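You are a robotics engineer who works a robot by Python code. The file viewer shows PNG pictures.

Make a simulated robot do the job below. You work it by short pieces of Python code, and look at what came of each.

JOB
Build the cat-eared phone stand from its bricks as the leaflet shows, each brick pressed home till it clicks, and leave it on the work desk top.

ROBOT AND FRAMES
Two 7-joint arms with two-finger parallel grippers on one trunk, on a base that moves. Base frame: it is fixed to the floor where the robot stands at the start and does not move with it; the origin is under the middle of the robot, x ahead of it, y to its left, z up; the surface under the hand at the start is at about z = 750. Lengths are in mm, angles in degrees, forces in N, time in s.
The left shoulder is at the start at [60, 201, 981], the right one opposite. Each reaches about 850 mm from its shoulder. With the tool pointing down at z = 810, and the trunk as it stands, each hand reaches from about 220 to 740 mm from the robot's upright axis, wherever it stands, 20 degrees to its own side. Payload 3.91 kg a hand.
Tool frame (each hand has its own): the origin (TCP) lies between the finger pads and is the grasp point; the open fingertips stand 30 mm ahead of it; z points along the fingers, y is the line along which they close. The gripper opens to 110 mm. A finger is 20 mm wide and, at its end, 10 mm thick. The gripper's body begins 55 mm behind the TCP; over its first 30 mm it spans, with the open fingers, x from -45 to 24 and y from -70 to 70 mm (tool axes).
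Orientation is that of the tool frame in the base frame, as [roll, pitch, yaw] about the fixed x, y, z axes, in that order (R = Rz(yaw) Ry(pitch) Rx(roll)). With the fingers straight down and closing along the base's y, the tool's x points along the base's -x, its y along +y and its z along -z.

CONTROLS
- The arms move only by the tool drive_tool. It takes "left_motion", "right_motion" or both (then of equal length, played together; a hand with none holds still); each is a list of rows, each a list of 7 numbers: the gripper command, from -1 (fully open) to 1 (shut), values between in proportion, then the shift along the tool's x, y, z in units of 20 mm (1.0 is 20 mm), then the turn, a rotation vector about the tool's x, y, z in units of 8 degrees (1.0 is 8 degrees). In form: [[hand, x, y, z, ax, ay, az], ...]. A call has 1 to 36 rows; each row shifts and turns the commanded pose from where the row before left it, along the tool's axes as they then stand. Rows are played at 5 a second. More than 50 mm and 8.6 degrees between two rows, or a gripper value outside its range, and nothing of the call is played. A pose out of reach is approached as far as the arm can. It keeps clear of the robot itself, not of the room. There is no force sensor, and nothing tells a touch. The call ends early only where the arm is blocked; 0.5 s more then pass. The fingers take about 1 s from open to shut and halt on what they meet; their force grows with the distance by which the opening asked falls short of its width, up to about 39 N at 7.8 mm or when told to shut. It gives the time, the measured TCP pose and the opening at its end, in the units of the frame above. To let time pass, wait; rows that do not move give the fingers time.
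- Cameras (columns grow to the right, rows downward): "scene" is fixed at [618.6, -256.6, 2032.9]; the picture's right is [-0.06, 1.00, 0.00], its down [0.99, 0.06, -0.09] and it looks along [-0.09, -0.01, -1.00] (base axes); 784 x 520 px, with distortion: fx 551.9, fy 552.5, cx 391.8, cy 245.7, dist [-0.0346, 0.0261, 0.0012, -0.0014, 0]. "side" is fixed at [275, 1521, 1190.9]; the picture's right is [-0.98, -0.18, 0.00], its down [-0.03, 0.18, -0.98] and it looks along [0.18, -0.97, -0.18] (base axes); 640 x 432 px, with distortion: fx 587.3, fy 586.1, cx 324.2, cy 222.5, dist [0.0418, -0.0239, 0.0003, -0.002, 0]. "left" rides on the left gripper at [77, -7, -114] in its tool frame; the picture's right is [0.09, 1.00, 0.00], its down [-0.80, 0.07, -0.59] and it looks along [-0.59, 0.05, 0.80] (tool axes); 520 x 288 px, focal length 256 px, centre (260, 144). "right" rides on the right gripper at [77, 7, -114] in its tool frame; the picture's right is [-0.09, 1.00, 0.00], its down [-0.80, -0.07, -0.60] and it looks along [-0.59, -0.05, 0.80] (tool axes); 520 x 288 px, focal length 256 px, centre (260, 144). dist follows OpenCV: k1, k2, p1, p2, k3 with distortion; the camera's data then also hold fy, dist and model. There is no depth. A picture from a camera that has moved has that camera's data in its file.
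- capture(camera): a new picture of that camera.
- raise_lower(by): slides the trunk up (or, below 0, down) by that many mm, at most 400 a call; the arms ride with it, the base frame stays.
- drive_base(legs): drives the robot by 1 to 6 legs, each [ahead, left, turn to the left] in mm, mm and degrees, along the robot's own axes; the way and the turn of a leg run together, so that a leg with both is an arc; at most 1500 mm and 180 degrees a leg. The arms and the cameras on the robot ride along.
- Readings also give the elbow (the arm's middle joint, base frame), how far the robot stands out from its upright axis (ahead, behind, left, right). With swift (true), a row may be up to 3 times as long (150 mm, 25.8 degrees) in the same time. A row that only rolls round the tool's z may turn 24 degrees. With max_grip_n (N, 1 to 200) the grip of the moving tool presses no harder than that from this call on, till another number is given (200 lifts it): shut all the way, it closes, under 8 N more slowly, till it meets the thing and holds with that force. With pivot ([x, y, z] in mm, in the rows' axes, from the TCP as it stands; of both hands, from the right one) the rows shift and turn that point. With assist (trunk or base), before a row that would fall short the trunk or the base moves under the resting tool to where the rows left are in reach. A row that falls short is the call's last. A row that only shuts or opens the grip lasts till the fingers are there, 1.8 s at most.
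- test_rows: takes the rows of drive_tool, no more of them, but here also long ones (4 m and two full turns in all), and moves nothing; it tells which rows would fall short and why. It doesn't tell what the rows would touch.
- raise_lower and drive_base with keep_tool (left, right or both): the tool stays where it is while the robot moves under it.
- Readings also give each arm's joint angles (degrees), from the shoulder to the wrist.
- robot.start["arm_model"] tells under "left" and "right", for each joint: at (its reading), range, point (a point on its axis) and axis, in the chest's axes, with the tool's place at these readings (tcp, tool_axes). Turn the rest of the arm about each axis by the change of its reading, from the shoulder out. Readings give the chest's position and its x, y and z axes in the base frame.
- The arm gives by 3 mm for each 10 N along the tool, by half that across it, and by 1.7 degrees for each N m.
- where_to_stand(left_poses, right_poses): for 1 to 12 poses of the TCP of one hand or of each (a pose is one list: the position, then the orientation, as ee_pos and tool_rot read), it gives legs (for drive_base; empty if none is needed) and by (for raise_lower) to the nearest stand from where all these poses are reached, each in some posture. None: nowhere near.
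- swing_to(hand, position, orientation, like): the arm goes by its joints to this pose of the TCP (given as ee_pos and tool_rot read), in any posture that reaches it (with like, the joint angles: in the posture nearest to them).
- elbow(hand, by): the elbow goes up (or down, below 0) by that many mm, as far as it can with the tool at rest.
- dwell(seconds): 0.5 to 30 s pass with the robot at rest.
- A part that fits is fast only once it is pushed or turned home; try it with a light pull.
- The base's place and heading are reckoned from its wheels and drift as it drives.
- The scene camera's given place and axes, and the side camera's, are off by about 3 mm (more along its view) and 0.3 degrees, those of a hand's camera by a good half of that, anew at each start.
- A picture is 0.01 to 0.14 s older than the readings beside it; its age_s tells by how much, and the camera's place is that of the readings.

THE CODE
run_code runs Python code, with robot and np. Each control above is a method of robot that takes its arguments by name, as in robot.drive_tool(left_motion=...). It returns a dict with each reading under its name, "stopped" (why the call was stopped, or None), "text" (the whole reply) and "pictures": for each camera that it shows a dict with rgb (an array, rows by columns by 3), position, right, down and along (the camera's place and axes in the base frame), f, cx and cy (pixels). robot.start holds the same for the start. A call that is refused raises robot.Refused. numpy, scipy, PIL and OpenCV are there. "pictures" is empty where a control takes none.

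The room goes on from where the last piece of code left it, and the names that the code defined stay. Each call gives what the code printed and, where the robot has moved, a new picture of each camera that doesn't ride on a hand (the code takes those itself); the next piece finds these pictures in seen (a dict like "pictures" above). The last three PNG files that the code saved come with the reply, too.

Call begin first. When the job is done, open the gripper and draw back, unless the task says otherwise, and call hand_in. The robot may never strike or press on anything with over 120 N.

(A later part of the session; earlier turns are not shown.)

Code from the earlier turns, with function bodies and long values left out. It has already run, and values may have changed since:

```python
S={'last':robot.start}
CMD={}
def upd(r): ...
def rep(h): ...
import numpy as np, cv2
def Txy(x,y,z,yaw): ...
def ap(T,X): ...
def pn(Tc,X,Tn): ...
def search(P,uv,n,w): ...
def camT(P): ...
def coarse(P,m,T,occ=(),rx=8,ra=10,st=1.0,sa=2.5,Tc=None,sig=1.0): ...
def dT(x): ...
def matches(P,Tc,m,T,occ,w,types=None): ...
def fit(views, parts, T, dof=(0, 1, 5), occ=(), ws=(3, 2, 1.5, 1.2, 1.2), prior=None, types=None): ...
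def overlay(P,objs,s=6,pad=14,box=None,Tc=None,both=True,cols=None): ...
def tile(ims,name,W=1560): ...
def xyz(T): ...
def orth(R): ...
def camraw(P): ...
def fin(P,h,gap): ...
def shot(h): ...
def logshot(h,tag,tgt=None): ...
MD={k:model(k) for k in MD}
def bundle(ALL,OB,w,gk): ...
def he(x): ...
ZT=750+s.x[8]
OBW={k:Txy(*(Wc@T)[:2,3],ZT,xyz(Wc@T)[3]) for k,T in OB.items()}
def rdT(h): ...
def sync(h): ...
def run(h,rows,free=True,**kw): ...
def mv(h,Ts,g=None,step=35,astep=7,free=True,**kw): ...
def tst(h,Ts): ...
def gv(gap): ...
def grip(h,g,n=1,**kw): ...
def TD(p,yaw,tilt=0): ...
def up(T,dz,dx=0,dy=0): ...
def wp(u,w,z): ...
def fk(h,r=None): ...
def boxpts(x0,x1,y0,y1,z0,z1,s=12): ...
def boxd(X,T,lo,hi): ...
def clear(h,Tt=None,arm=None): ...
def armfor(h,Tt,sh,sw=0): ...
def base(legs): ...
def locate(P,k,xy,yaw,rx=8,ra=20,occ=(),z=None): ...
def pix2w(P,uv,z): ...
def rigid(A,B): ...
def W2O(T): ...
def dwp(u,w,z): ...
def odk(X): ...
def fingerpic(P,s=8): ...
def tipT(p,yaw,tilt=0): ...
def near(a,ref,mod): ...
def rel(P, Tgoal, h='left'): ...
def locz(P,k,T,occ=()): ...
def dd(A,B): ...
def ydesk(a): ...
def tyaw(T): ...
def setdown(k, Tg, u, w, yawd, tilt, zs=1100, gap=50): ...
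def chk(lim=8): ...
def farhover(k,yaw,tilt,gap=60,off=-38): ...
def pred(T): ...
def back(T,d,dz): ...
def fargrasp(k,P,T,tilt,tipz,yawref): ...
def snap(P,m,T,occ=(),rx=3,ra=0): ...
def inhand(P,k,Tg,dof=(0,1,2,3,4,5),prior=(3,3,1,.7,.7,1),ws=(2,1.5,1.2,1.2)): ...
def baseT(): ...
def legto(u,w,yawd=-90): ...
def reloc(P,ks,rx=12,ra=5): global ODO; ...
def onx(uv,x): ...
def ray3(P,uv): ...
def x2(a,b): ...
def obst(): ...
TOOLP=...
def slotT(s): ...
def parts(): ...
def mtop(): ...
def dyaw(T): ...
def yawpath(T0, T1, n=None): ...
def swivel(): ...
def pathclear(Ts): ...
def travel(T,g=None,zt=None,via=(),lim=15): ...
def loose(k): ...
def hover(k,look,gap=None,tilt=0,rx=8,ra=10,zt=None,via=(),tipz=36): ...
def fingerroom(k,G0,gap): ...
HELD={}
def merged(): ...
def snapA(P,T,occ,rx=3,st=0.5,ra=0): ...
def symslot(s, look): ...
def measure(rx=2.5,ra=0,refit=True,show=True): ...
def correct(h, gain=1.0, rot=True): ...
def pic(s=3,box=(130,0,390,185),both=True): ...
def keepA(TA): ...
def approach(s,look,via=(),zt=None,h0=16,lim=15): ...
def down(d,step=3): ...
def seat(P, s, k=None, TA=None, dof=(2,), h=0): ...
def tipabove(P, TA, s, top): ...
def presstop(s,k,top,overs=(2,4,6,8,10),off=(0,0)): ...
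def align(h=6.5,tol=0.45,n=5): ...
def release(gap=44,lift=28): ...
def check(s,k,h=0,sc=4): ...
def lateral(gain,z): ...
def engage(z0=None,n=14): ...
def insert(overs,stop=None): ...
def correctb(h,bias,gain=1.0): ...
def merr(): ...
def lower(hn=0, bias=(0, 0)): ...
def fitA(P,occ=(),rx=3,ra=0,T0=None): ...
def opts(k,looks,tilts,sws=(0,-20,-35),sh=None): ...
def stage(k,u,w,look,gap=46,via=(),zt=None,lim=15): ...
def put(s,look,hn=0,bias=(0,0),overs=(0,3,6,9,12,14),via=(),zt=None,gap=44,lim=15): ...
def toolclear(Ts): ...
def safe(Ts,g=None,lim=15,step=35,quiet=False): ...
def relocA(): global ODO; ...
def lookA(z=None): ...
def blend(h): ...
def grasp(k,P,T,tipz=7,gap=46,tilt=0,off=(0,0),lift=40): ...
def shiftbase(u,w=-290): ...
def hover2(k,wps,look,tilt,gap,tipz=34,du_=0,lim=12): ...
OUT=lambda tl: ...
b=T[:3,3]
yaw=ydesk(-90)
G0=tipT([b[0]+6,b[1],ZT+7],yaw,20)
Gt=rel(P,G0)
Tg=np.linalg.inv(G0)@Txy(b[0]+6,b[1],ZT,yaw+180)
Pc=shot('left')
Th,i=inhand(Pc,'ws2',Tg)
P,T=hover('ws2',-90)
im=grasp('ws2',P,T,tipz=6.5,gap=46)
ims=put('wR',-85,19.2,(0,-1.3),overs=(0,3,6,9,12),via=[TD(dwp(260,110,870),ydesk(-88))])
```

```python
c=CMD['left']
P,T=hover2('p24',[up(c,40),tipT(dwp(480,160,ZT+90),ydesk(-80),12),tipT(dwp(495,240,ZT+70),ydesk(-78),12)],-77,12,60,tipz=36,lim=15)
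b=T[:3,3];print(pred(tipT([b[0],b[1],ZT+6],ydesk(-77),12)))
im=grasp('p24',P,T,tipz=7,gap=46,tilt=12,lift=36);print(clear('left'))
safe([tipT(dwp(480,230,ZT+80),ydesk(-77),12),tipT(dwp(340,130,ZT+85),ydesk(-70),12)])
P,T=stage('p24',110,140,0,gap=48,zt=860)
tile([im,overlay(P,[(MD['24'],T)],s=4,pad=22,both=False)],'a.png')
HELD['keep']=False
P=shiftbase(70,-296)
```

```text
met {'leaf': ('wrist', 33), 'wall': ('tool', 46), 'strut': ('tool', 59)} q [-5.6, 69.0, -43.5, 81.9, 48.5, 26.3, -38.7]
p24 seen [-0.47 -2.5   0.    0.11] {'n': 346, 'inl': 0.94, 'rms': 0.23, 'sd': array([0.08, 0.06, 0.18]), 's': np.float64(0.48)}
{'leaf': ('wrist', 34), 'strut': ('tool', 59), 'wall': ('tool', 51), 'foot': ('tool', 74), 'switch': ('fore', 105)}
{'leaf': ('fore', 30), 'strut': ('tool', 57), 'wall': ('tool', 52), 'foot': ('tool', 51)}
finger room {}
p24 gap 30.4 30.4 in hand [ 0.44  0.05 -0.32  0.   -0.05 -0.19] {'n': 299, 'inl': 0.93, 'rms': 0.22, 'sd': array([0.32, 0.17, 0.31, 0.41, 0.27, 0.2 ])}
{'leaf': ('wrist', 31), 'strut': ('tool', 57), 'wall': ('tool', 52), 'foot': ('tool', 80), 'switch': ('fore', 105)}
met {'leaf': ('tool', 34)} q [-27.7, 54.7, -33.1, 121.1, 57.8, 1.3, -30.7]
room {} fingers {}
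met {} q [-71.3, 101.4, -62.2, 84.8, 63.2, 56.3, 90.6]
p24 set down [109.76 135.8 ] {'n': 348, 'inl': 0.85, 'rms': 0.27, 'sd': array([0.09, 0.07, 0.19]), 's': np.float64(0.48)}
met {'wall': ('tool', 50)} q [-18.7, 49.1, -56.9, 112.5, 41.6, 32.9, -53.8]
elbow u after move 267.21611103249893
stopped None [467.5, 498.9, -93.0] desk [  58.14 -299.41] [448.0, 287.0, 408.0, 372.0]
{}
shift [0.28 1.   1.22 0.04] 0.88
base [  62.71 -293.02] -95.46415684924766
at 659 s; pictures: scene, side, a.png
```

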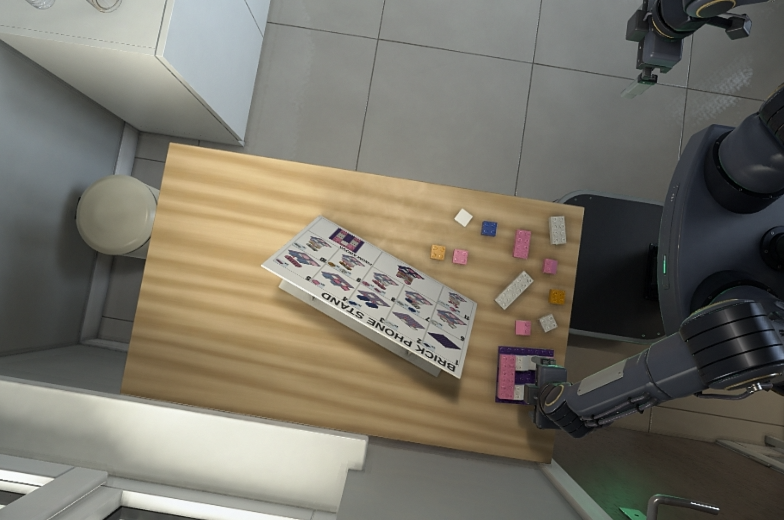

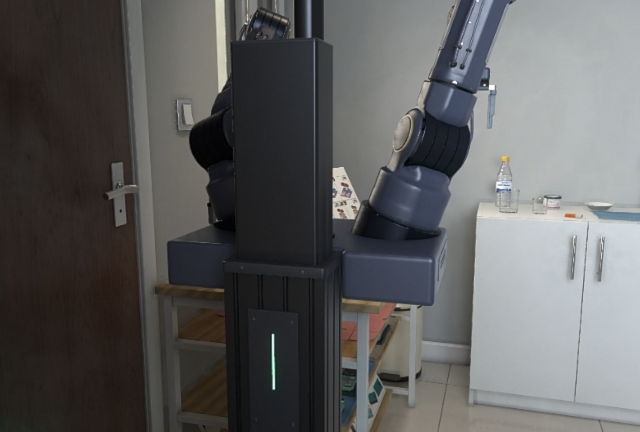

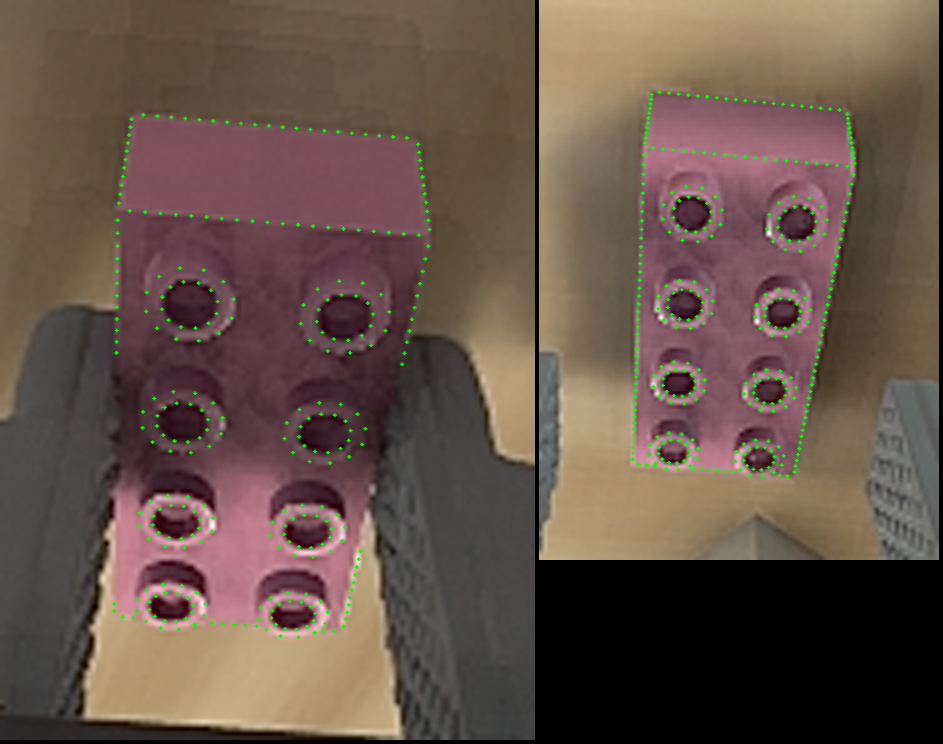

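```python
def elb(): upd(robot.elbow(hand='left',by=60))
elb();rep('left')
P,T=hover('w24',-168.5,via=[TD(dwp(260,90,880),ydesk(-120))])
im=grasp('w24',P,T,tipz=6.5,gap=46)
ims=put('w24',5,overs=(0,3,6,9,12,14),via=[TD(dwp(260,100,880),ydesk(-80))])
tile(ims,'a.png')
```

```text
left t 659.8 [795.9, 87.8, 909.1] [-179.9, 0.2, 91.6] gap 99.6 q [-9.8, 41.5, -43.1, 112.5, 19.2, 27.3, -35.2] elb [711.3, 204.5, 1391.0]
met {} q [-42.6, 69.4, -17.4, 109.9, 0.9, 13.2, -44.6]
w24 seen [-3.35 -0.52  0.   -0.02] {'n': 354, 'inl': 0.95, 'rms': 0.19, 'sd': array([0.07, 0.06, 0.17]), 's': np.float64(0.47)}
finger room {}
w24 gap 30.7 30.7 in hand [ 0.47 -0.   -0.1  -0.21 -0.09 -0.07] {'n': 305, 'inl': 0.93, 'rms': 0.2, 'sd': array([0.21, 0.17, 0.31, 0.44, 0.3 , 0.19])}
met {} q [-11.2, 60.9, -53.3, 105.2, 54.9, 31.8, 26.4]
err [-1.22  1.44 13.93  0.37 -0.06 -0.41] slip [0.13 0.07 0.1 ] inl 0.93 0.96 sd [0.09 0.08 0.21] cmd z 844.8
err [ 0.97 -0.19  6.72  0.51 -0.01  0.12] slip [0.13 0.07 0.12] inl 0.92 0.95 sd [0.09 0.08 0.21] cmd z 837.2
err [-0.39 -0.05  6.59  0.38 -0.06  0.1 ] slip [0.14 0.07 0.13] inl 0.93 0.96 sd [0.09 0.08 0.2 ] cmd z 836.8
  h 3.9 err [ 0.3  -0.78  4.25  0.44 -0.03  0.06] inl 0.93 0.95
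  h 3.9 err [-0.16  0.03  3.76  0.37 -0.07 -0.02] inl 0.92 0.96
  over 0 err [-0.16  0.03  3.27  0.28 -0.06 -0.01] slip [0.13 0.07 0.11] inl 0.94 0.96
  over 3 err [-0.18  0.05  3.01  0.19 -0.24  0.03] slip [0.12 0.06 0.12] inl 0.94 0.96
  over 6 err [-0.07  0.02  0.14  0.27 -0.21  0.02] slip [0.08 0.06 0.12] inl 0.92 0.95
  over 9 err [-0.05  0.   -0.01  0.33 -0.02  0.02] slip [0.08 0.05 0.12] inl 0.93 0.93
  over 12 err [-0.05 -0.   -0.06  0.33 -0.02  0.01] slip [0.08 0.05 0.12] inl 0.92 0.93
  over 14 err [-0.04  0.   -0.06  0.33 -0.03 -0.01] slip [0.07 0.05 0.12] inl 0.93 0.93
w24 seat -0.08 {'n': 354, 'inl': 0.97, 'rms': 0.2, 'sd': array([0.16])}
at 687 s; pictures: scene, side, a.png
```

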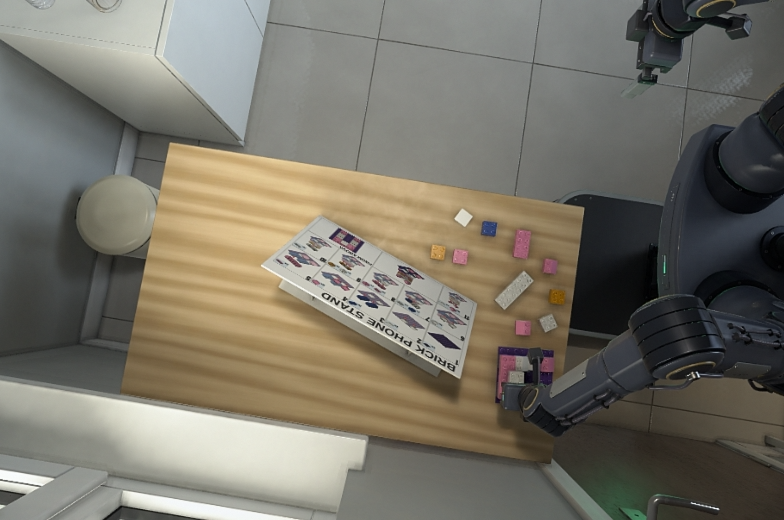

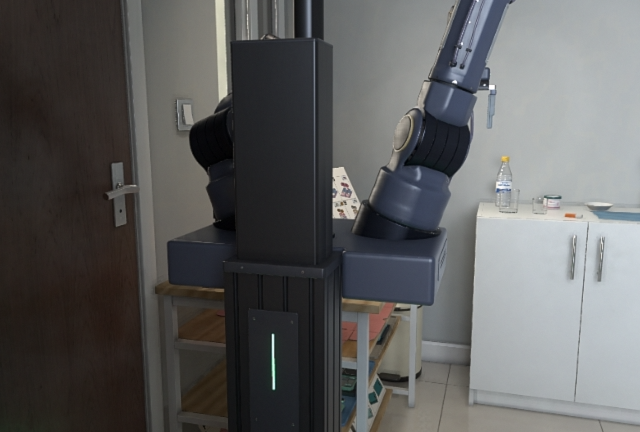

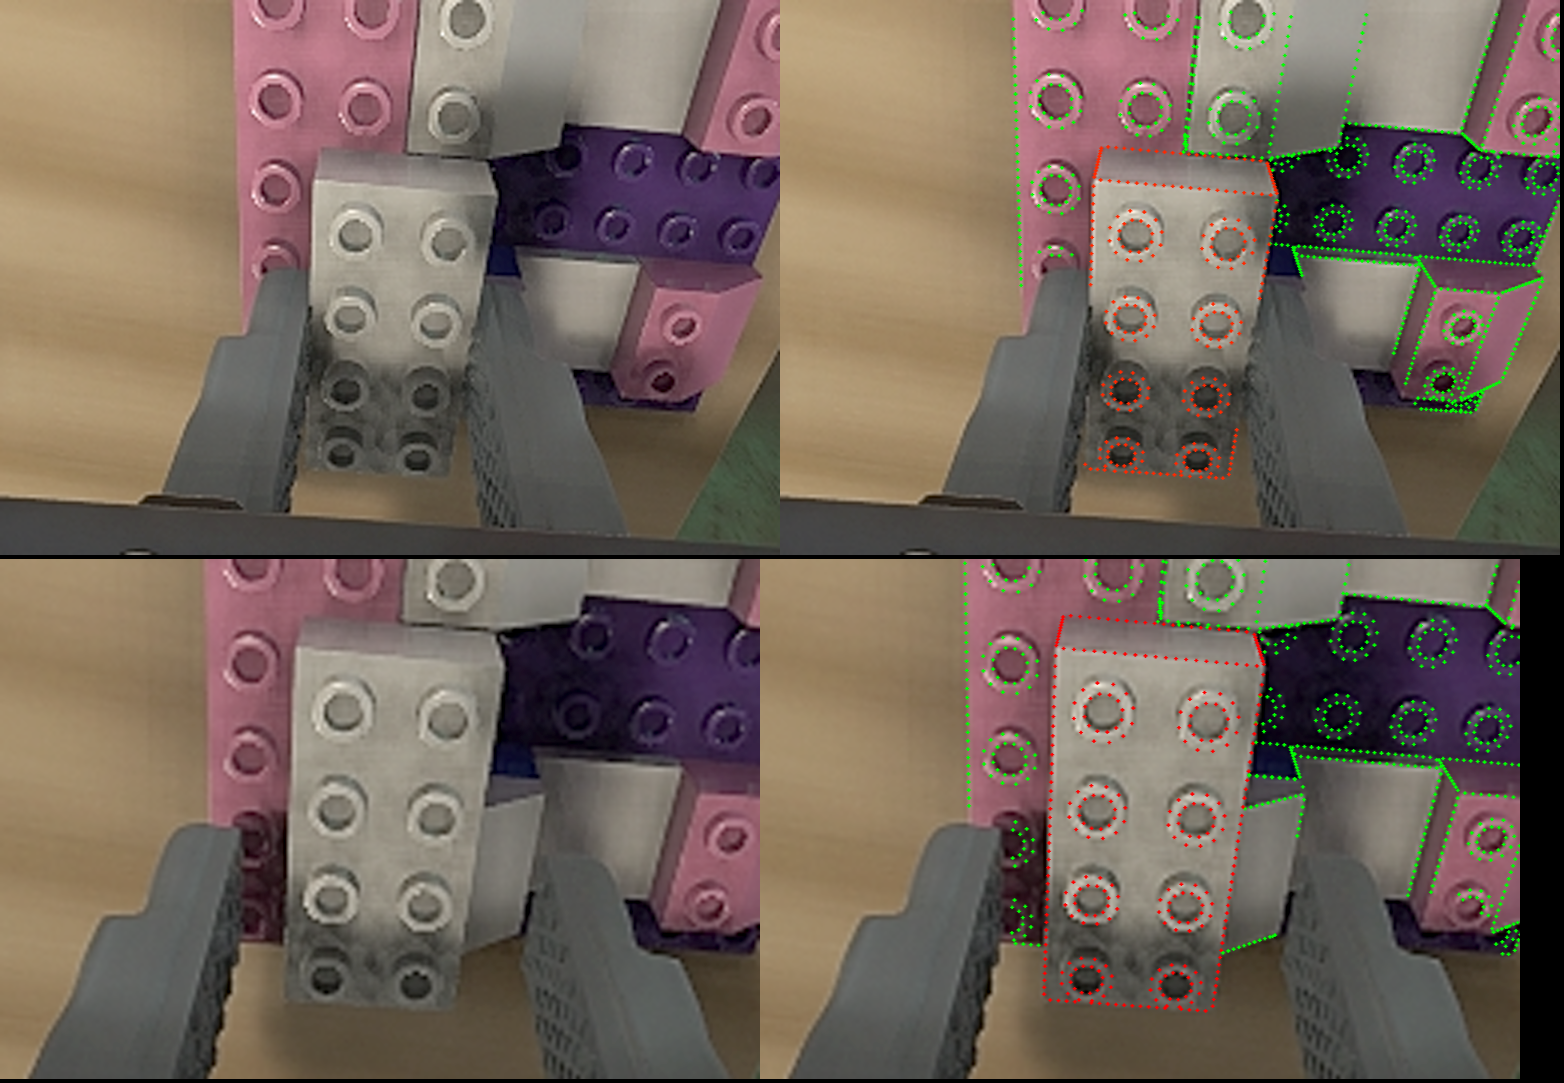

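```python
def VIA(lk): return [TD(dwp(270,100,mtop()+70),ydesk(lk))]
P,T=hover('b22',-90,via=VIA(-50))
im=grasp('b22',P,T,tipz=6.5,gap=46)
ims=put('b22',5,19.2,(1.3,0),overs=(0,3,6,9,12),via=VIA(-50))
tile(ims[1:],'a.png')
```

```text
met {} q [-39.5, 79.9, -35.9, 79.7, 29.8, 37.5, 2.2]
b22 seen [-0.29 -2.45  0.    0.17] {'n': 219, 'inl': 0.96, 'rms': 0.19, 'sd': array([0.09, 0.08, 0.38]), 's': np.float64(0.54)}
finger room {}
b22 gap 30.5 30.5 in hand [-0.35 -0.04 -0.74 -0.07  0.05  0.03] {'n': 181, 'inl': 0.97, 'rms': 0.18, 'sd': array([0.3 , 0.2 , 0.47, 0.51, 0.41, 0.43])}
met {} q [-19.2, 60.8, -54.5, 108.3, 55.3, 32.0, 31.7]
err [ 2.76 -0.57 27.85 -0.22  0.06 -0.16] slip [ 0.04 -0.05 -0.06] inl 0.92 0.87 sd [0.07 0.08 0.19] cmd z 859.7
err [-2.3  -0.07 21.19 -0.16  0.   -0.17] slip [ 0.08 -0.02 -0.12] inl 0.92 0.87 sd [0.08 0.09 0.21] cmd z 853.5
err [-1.72  0.17 21.6  -0.19  0.04 -0.17] slip [ 0.09 -0.02 -0.11] inl 0.93 0.91 sd [0.08 0.09 0.21] cmd z 854.0
err [-2.4   0.87 16.78 -0.13 -0.    0.31] slip [ 0.06 -0.04 -0.08] inl 0.94 0.89 sd [0.08 0.09 0.2 ] cmd z 848.6
err [-1.27  1.01  6.87 -0.07 -0.05  0.29] slip [ 0.02 -0.04 -0.02] inl 0.94 0.87 sd [0.07 0.09 0.19] cmd z 838.3
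err [-0.57  0.03  5.35 -0.08 -0.05 -0.27] slip [ 0.03 -0.03 -0.06] inl 0.94 0.88 sd [0.07 0.08 0.19] cmd z 837.3
  h 3.9 err [ 0.34  0.37  4.66 -0.05 -0.02 -0.25] inl 0.95 0.86
  h 2.4 err [ 0.37  0.1   2.97 -0.06 -0.09 -0.33] inl 0.93 0.88
  over 0 err [ 0.42  0.09  2.55 -0.11 -0.06 -0.3 ] slip [ 0.08 -0.03 -0.08] inl 0.93 0.9
  over 3 err [ 0.38  0.04  0.89 -0.07  0.   -0.25] slip [ 0.01 -0.03 -0.04] inl 0.94 0.83
  over 6 err [ 0.5   0.03 -0.37 -0.05 -0.06 -0.21] slip [ 0.16 -0.02 -0.  ] inl 0.94 0.84
  over 9 err [ 0.51  0.02 -0.4  -0.05 -0.06 -0.21] slip [ 0.18 -0.02 -0.02] inl 0.93 0.85
  over 12 err [ 0.57  0.03 -0.47 -0.08 -0.06 -0.17] slip [ 0.24 -0.01 -0.08] inl 0.93 0.88
b22 seat 0.47 {'n': 218, 'inl': 0.88, 'rms': 0.27, 'sd': array([0.21])}
at 717 s; pictures: scene, side, a.png
```

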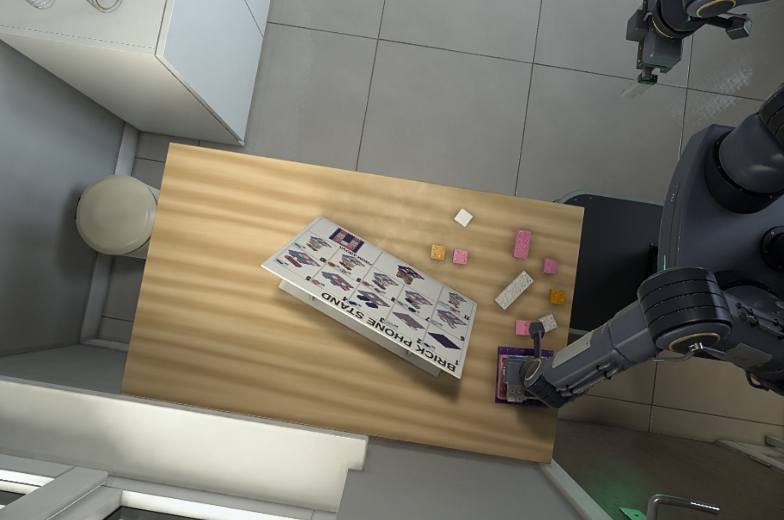

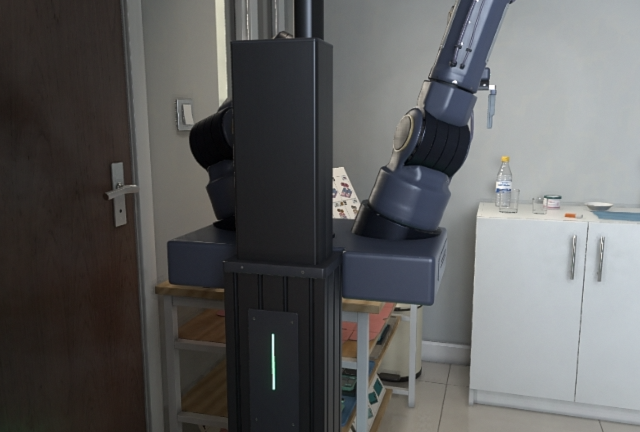

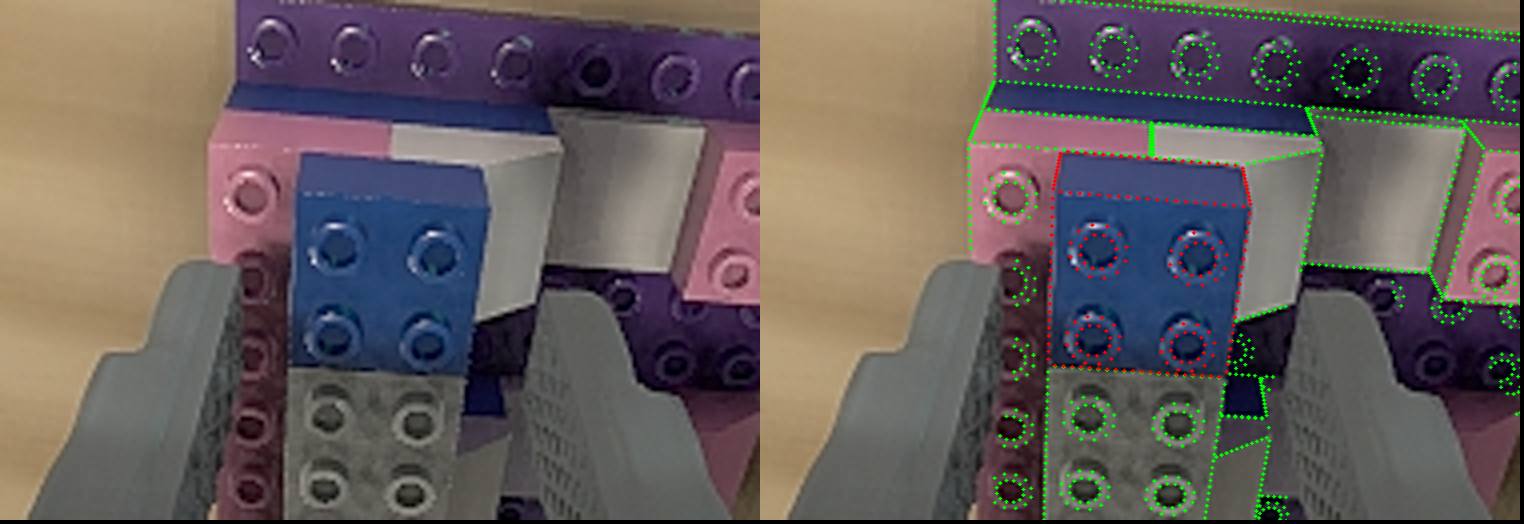

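```python
P,T=hover('p22',-90,via=VIA(-50)+[TD(dwp(170,170,mtop()+70),ydesk(-90))])
im=grasp('p22',P,T,tipz=6.5,gap=46)
ims=put('p22',5,overs=(0,3,6,9,12),via=[TD(dwp(170,170,mtop()+70),ydesk(-90))]+VIA(-50))
P,T=hover('p24',0,via=VIA(0))
im=grasp('p24',P,T,tipz=6.5,gap=46)
ims2=put('p24',5,19.2,(1.3,0),overs=(0,3,6,9,12,14),via=VIA(0))
tile([ims[1],ims2[1]],'a.png')
```

```text
met {'leaf': ('tool', 56)} q [-27.1, 79.7, -37.3, 69.6, 26.2, 43.1, -3.6]
p22 seen [ 0.2  -0.47  0.   -0.27] {'n': 218, 'inl': 0.95, 'rms': 0.18, 'sd': array([0.09, 0.08, 0.4 ]), 's': np.float64(0.42)}
finger room {}
off target [ 1.87 -3.22 -0.24] [-0.1  -0.2   0.07]
p22 gap 30.6 30.6 in hand [ 0.11 -0.01  0.47  0.06 -0.2  -0.29] {'n': 179, 'inl': 0.91, 'rms': 0.21, 'sd': array([0.33, 0.22, 0.52, 0.54, 0.45, 0.44])}
met {} q [-10.8, 59.0, -56.1, 103.8, 52.3, 35.5, 27.1]
err [-0.52 -1.78 12.77  0.09  0.57 -0.12] slip [0.12 0.1  0.02] inl 0.93 0.89 sd [0.09 0.08 0.23] cmd z 863.4
err [ 0.25 -1.54  6.03  0.1   0.6  -0.12] slip [0.19 0.09 0.05] inl 0.92 0.88 sd [0.09 0.08 0.21] cmd z 856.9
err [ 0.09 -0.3   6.47  0.04  0.6  -0.1 ] slip [0.18 0.11 0.05] inl 0.92 0.89 sd [0.09 0.08 0.21] cmd z 857.2
  h 3.9 err [ 0.77 -0.24  3.9   0.07  0.63 -0.1 ] inl 0.92 0.91
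  h 3.9 err [ 0.72  0.99  4.19  0.07  0.6  -0.1 ] inl 0.93 0.92
  h 3.9 err [ 0.08  0.07  3.69  0.06  0.63 -0.07] inl 0.91 0.91
  over 0 err [ 0.04  0.03  2.99 -0.07  0.52 -0.02] slip [0.18 0.12 0.07] inl 0.92 0.93
  over 3 err [ 0.08  0.03  1.83 -0.01  0.53 -0.  ] slip [0.16 0.09 0.05] inl 0.92 0.93
  over 6 err [ 0.09  0.   -0.07  0.07  0.48  0.04] slip [0.17 0.11 0.08] inl 0.93 0.93
  over 9 err [ 0.06  0.02 -0.02  0.07  0.25  0.08] slip [0.17 0.11 0.09] inl 0.93 0.92
  over 12 err [ 0.11  0.02 -0.25  0.12  0.02  0.06] slip [0.17 0.1  0.1 ] inl 0.94 0.93
p22 seat -0.03 {'n': 219, 'inl': 0.93, 'rms': 0.21, 'sd': array([0.19])}
met {} q [-51.5, 81.2, -46.2, 99.6, 60.9, 34.4, 66.1]
p24 seen [ 1.18 -1.6   0.   -0.1 ] {'n': 354, 'inl': 0.96, 'rms': 0.22, 'sd': array([0.07, 0.06, 0.18]), 's': np.float64(0.45)}
finger room {}
p24 gap 30.4 30.4 in hand [ 0.57  0.05  0.43 -0.27  0.18 -0.54] {'n': 303, 'inl': 0.93, 'rms': 0.19, 'sd': array([0.21, 0.18, 0.31, 0.44, 0.29, 0.19])}
met {} q [-19.6, 58.7, -57.7, 108.4, 53.6, 34.8, 30.7]
err [ 0.13  0.88 27.96  0.07 -0.08 -0.93] slip [0.11 0.02 0.06] inl 0.92 0.94 sd [0.08 0.08 0.22] cmd z 877.9
err [-0.02 -0.48 21.13  0.19 -0.19 -0.07] slip [0.1  0.02 0.06] inl 0.92 0.94 sd [0.07 0.08 0.22] cmd z 871.6
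err [-1.23 -0.52 21.54  0.15 -0.18 -0.06] slip [0.09 0.02 0.04] inl 0.89 0.94 sd [0.08 0.09 0.23] cmd z 872.2
err [-1.32 -0.33 16.4   0.17 -0.13 -0.05] slip [0.1  0.03 0.06] inl 0.89 0.95 sd [0.07 0.08 0.21] cmd z 866.8
err [-1.66  0.34  6.53  0.22 -0.27  0.33] slip [0.04 0.04 0.02] inl 0.9 0.96 sd [0.07 0.08 0.2 ] cmd z 856.9
err [-0.51 -0.11  5.69  0.31 -0.24 -0.11] slip [0.08 0.03 0.06] inl 0.9 0.95 sd [0.07 0.08 0.2 ] cmd z 856.2
  h 3.9 err [-0.66 -0.89  4.22  0.33 -0.18 -0.11] inl 0.9 0.96
  h 3.9 err [-0.18  0.    4.13  0.19 -0.28 -0.13] inl 0.9 0.95
  over 0 err [-0.12 -0.03  3.46  0.17 -0.28 -0.13] slip [0.05 0.04 0.03] inl 0.9 0.96
  over 3 err [-0.13 -0.07  3.12  0.17 -0.29 -0.13] slip [0.05 0.03 0.03] inl 0.9 0.96
  over 6 err [-0.18 -0.06  0.26  0.19 -0.19 -0.11] slip [ 0.09  0.02 -0.01] inl 0.9 0.97
  over 9 err [-0.17 -0.06  0.21  0.19 -0.18 -0.11] slip [ 0.09  0.03 -0.02] inl 0.9 0.97
  over 12 err [-0.16 -0.07  0.2   0.19 -0.18 -0.11] slip [ 0.09  0.03 -0.02] inl 0.9 0.97
  over 14 err [-0.17 -0.07  0.21  0.17 -0.18 -0.11] slip [ 0.09  0.03 -0.02] inl 0.9 0.96
p24 seat -0.08 {'n': 355, 'inl': 0.97, 'rms': 0.2, 'sd': array([0.16])}
at 772 s; pictures: scene, side, a.png
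```

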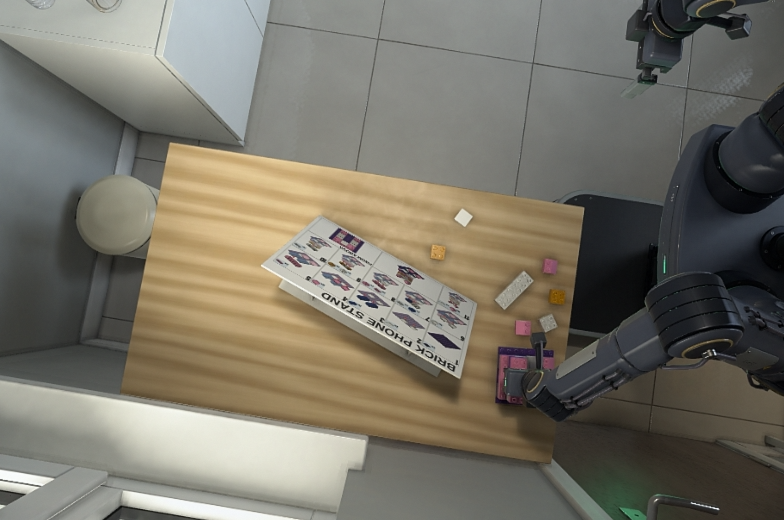

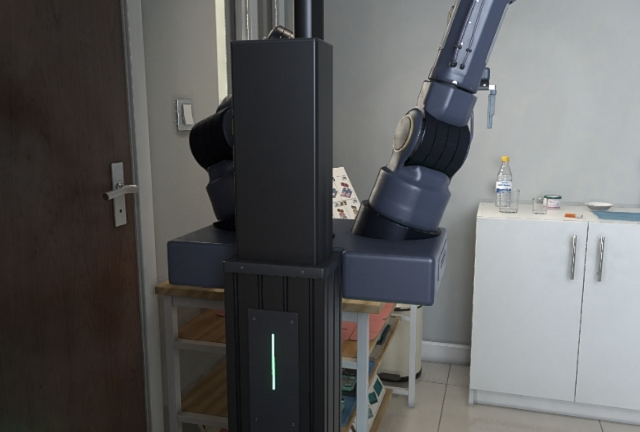

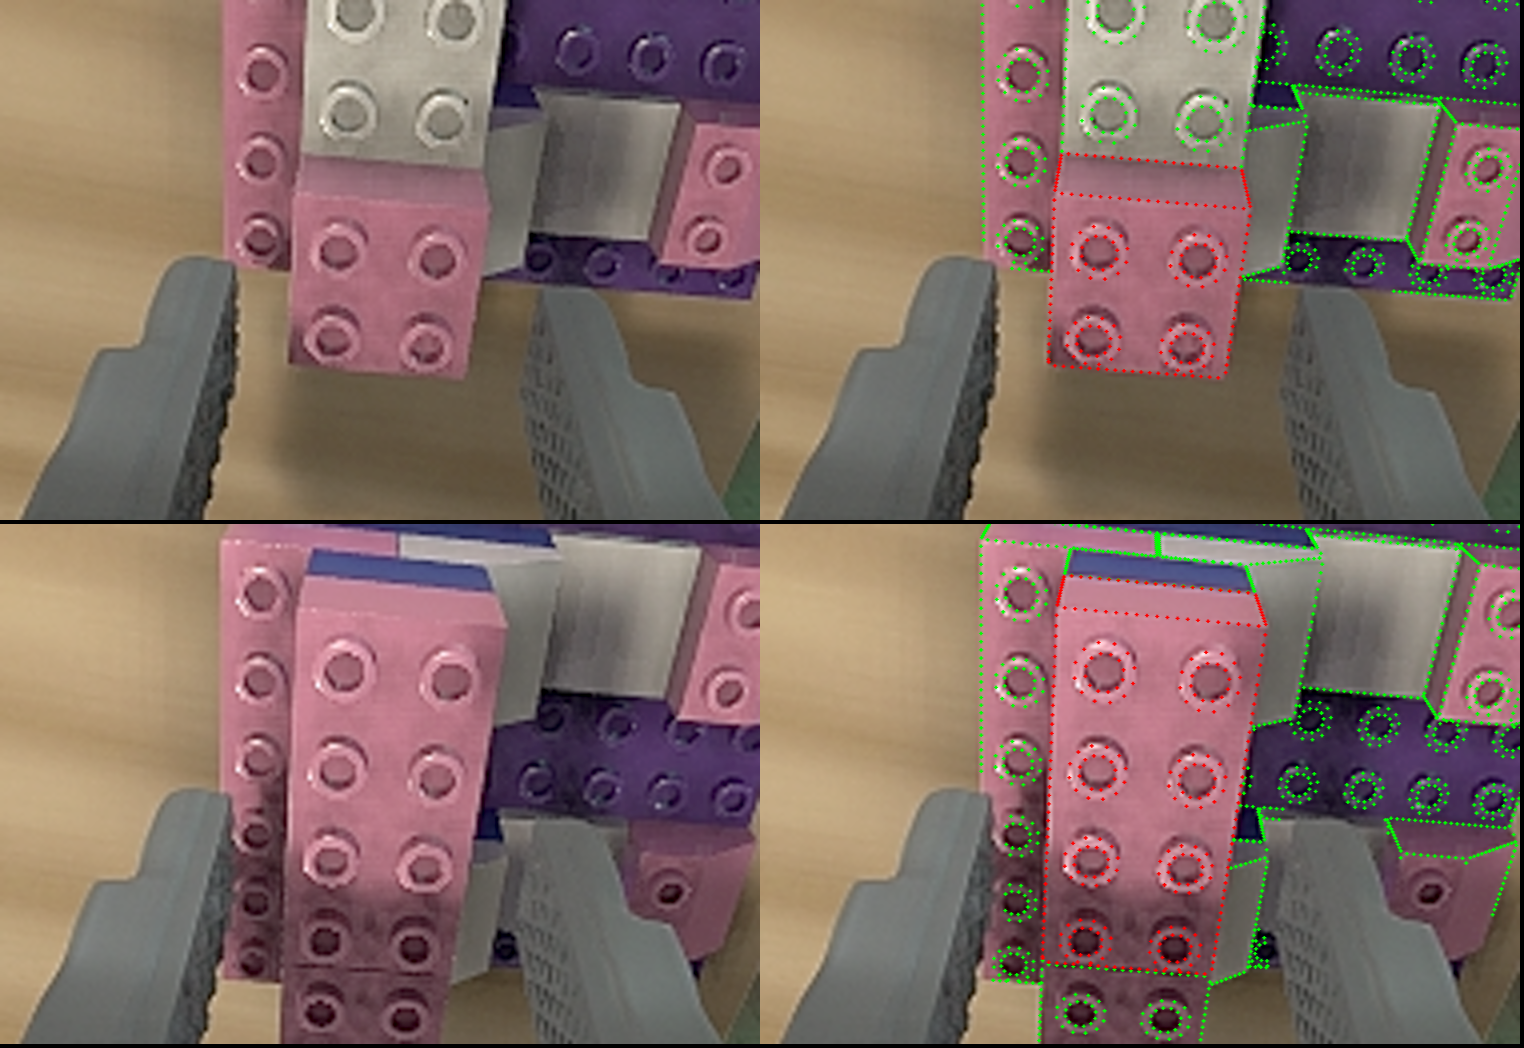

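```python
def modelclear(T):
    X=ap(T,np.r_[TOOLP,boxpts(-11,11,-35,35,0,30)]);TA=W2O(OBW['P'])
    return round(min(boxd(X,TA,[-48,16,0],[48,48,mtop()-ZT]).min(),boxd(X,TA,[-48,0,0],[48,64,50]).min(),boxd(X,TA,[-48,-64,0],[48,0,30]).min()),1)
b=W2O(OBW['ps3'])[:3,3];print([modelclear(tipT([b[0],b[1],ZT+z],ydesk(-84))) for z in(6.5,9,12)],odk(W2O(OBW['P'])[:3,3]))
P,T=hover('ps3',-84,gap=50)
im=grasp('ps3',P,T,tipz=10,gap=44)
P,T=stage('ps3',110,140,-90,gap=46)
b=W2O(OBW['w22'])[:3,3];print([modelclear(tipT([b[0],b[1],ZT+6.5],ydesk(lk))) for lk in(-57,-147)])
tile([im,overlay(P,[(MD['s'],T)],s=4,pad=22,both=False)],'a.png')
```

```text
[np.float64(3.5), np.float64(6.0), np.float64(9.0)] [408.58  89.7 ]
met {} q [-13.0, 59.5, -30.1, 111.9, 27.5, 12.5, -24.5]
ps3 seen [-2.92  0.9   0.    0.14] {'n': 194, 'inl': 0.95, 'rms': 0.19, 'sd': array([0.09, 0.09, 0.43]), 's': np.float64(0.4)}
finger room {'P': 15.5}
ps3 gap 30.4 30.4 in hand [ 1.72  0.08  0.19  0.28  0.05 -0.97] {'n': 151, 'inl': 0.95, 'rms': 0.17, 'sd': array([0.33, 0.23, 0.57, 0.52, 0.35, 0.53])}
room {} fingers {}
met {} q [-41.6, 72.0, -32.0, 100.4, 32.2, 24.0, -3.3]
ps3 set down [110.06 138.53] {'n': 194, 'inl': 0.96, 'rms': 0.18, 'sd': array([0.1 , 0.1 , 0.46]), 's': np.float64(0.39)}
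[np.float64(33.9), np.float64(31.5)]
at 791 s; pictures: scene, side, a.png
```

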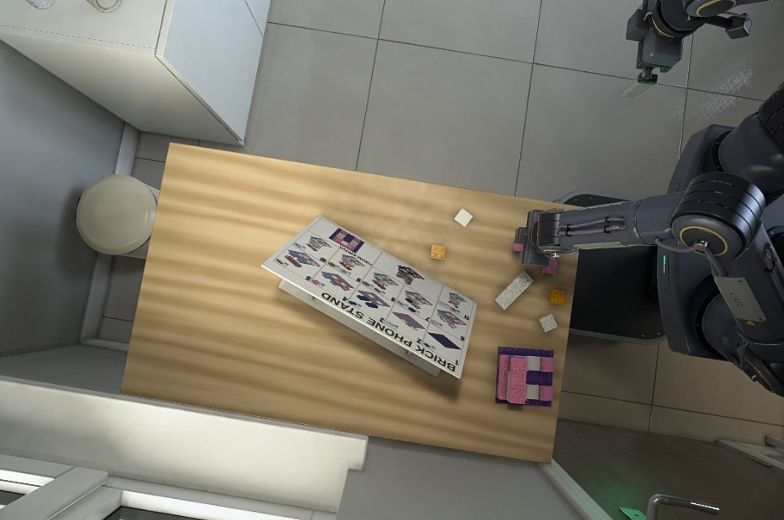

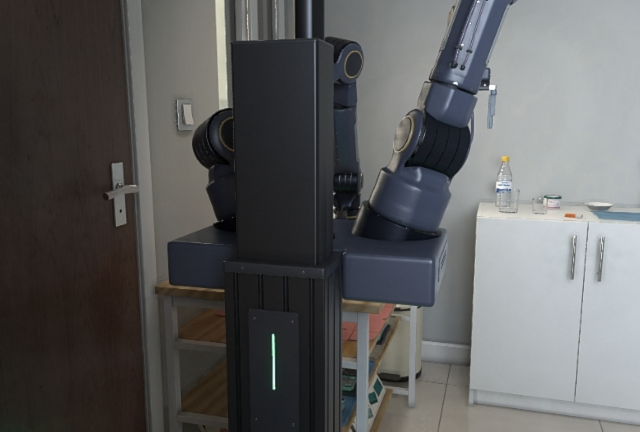

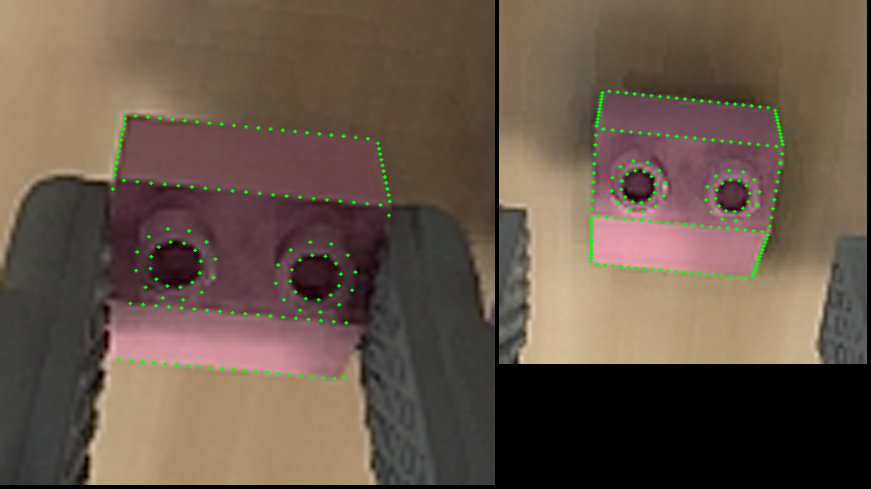

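```python
P,T=hover('o1',-90)
im=grasp('o1',P,T,tipz=6.5,gap=46)
ims=put('oL',5,overs=(0,3,6,9,12),via=VIA(-50))
P,T=hover('w22',-57,via=VIA(-30));print(modelclear(up(CMD['left'],-30)))
im=grasp('w22',P,T,tipz=6.5,gap=46)
ims2=put('w22',5,19.2,(1.3,0),overs=(0,3,6,9,12),via=VIA(-30))
tile([ims[1],ims2[1]],'a.png')
```

```text
met {} q [-22.6, 61.1, -22.6, 124.9, 28.0, -0.3, -16.7]
o1 seen [-1.39 -0.38  0.   -0.12] {'n': 218, 'inl': 0.92, 'rms': 0.19, 'sd': array([0.08, 0.09, 0.38]), 's': np.float64(0.46)}
finger room {'w22': 9.1, 'ps4': 17.2}
o1 gap 30.5 30.5 in hand [ 0.01  0.21 -0.19  0.05 -0.03 -0.11] {'n': 181, 'inl': 0.95, 'rms': 0.18, 'sd': array([0.21, 0.3 , 0.48, 0.41, 0.52, 0.43])}
met {} q [-13.9, 57.2, -59.8, 105.2, 51.7, 37.8, 26.8]
err [-0.76  0.03 13.85 -0.11  0.35 -0.58] slip [-0.   -0.06 -0.07] inl 0.94 0.88 sd [0.09 0.08 0.24] cmd z 883.5
err [ 0.62  0.23  6.05 -0.04  0.27  0.28] slip [-0.06 -0.11 -0.1 ] inl 0.93 0.87 sd [0.09 0.08 0.22] cmd z 875.9
err [-0.66  0.33  5.65 -0.04  0.32  0.24] slip [-0.04 -0.08 -0.08] inl 0.94 0.82 sd [0.09 0.08 0.22] cmd z 876.2
err [ 0.5  -0.35  7.07 -0.06  0.29  0.3 ] slip [-0.06 -0.11 -0.09] inl 0.93 0.86 sd [0.09 0.08 0.22] cmd z 876.8
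err [ 0.27 -0.22  6.31  0.02  0.3  -0.01] slip [-0.05 -0.08 -0.07] inl 0.93 0.85 sd [0.09 0.08 0.23] cmd z 876.1
  h 3.9 err [ 0.05  0.95  3.73  0.05  0.32 -0.22] inl 0.93 0.82
  h 3.9 err [ 0.22  0.02  3.27  0.06  0.32 -0.23] inl 0.94 0.82
  over 0 err [ 0.24 -0.01  2.47 -0.09  0.29 -0.1 ] slip [-0.08 -0.04 -0.04] inl 0.94 0.85
  over 3 err [ 0.31 -0.08 -0.37 -0.08  0.2   0.03] slip [-0.16 -0.08 -0.07] inl 0.95 0.78
  over 6 err [ 0.21 -0.06 -0.33 -0.05  0.13  0.  ] slip [-0.13 -0.   -0.01] inl 0.95 0.81
  over 9 err [ 0.2  -0.04 -0.32 -0.06  0.16  0.02] slip [-0.12  0.02  0.  ] inl 0.95 0.77
  over 12 err [ 0.27 -0.11 -0.47 -0.1   0.14 -0.05] slip [-0.17 -0.04 -0.01] inl 0.94 0.84
oL seat -0.03 {'n': 218, 'inl': 0.7, 'rms': 0.26, 'sd': array([0.19])}
met {} q [-13.1, 57.8, -26.0, 122.8, 41.8, 2.5, -10.6]
w22 seen [-2.87  0.72  0.   -0.25] {'n': 218, 'inl': 0.94, 'rms': 0.18, 'sd': array([0.08, 0.09, 0.4 ]), 's': np.float64(0.42)}
33.0
finger room {}
w22 gap 30.3 30.3 in hand [-0.05 -0.5  -0.25  0.25  0.03 -0.13] {'n': 178, 'inl': 0.98, 'rms': 0.18, 'sd': array([0.2 , 0.3 , 0.47, 0.42, 0.51, 0.44])}
met {} q [-21.0, 57.8, -62.0, 108.1, 52.9, 38.5, 30.4]
err [-0.67  1.33 26.85 -0.27  0.34 -0.19] slip [-0.06  0.08  0.09] inl 0.92 0.9 sd [0.09 0.07 0.19] cmd z 897.3
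err [-1.42 -0.49 21.92 -0.25  0.32 -0.24] slip [-0.06  0.07  0.12] inl 0.92 0.87 sd [0.08 0.07 0.18] cmd z 892.1
err [-0.79  0.09 15.98 -0.18  0.31  0.32] slip [-0.04  0.05  0.1 ] inl 0.93 0.9 sd [0.07 0.07 0.16] cmd z 886.4
err [-1.23 -0.48  7.08 -0.14  0.27 -0.13] slip [-0.06  0.1   0.17] inl 0.92 0.88 sd [0.07 0.07 0.16] cmd z 876.9
err [ 0.01 -0.19  5.34 -0.07  0.24 -0.21] slip [-0.06  0.09  0.16] inl 0.92 0.87 sd [0.07 0.07 0.17] cmd z 875.7
  h 3.9 err [ 0.21  0.14  4.53 -0.07  0.21  0.2 ] inl 0.92 0.88
  h 2.4 err [-0.09  0.03  3.94 -0.08  0.11  0.18] inl 0.94 0.9
  over 0 err [-0.1  -0.    3.32 -0.15  0.11  0.16] slip [-0.05  0.11  0.17] inl 0.93 0.91
  over 3 err [-0.1  -0.02  0.27 -0.08  0.15  0.17] slip [-0.07  0.14  0.15] inl 0.93 0.94
  over 6 err [-0.13 -0.    0.31 -0.06 -0.01  0.22] slip [-0.07  0.15  0.16] inl 0.92 0.93
  over 9 err [-0.13 -0.01  0.26  0.   -0.06  0.22] slip [-0.07  0.15  0.15] inl 0.93 0.94
  over 12 err [-0.12 -0.04  0.17 -0.08 -0.06  0.2 ] slip [-0.07  0.15  0.16] inl 0.92 0.95
w22 seat -0.01 {'n': 219, 'inl': 0.95, 'rms': 0.18, 'sd': array([0.18])}
at 840 s; pictures: scene, side, a.png
```

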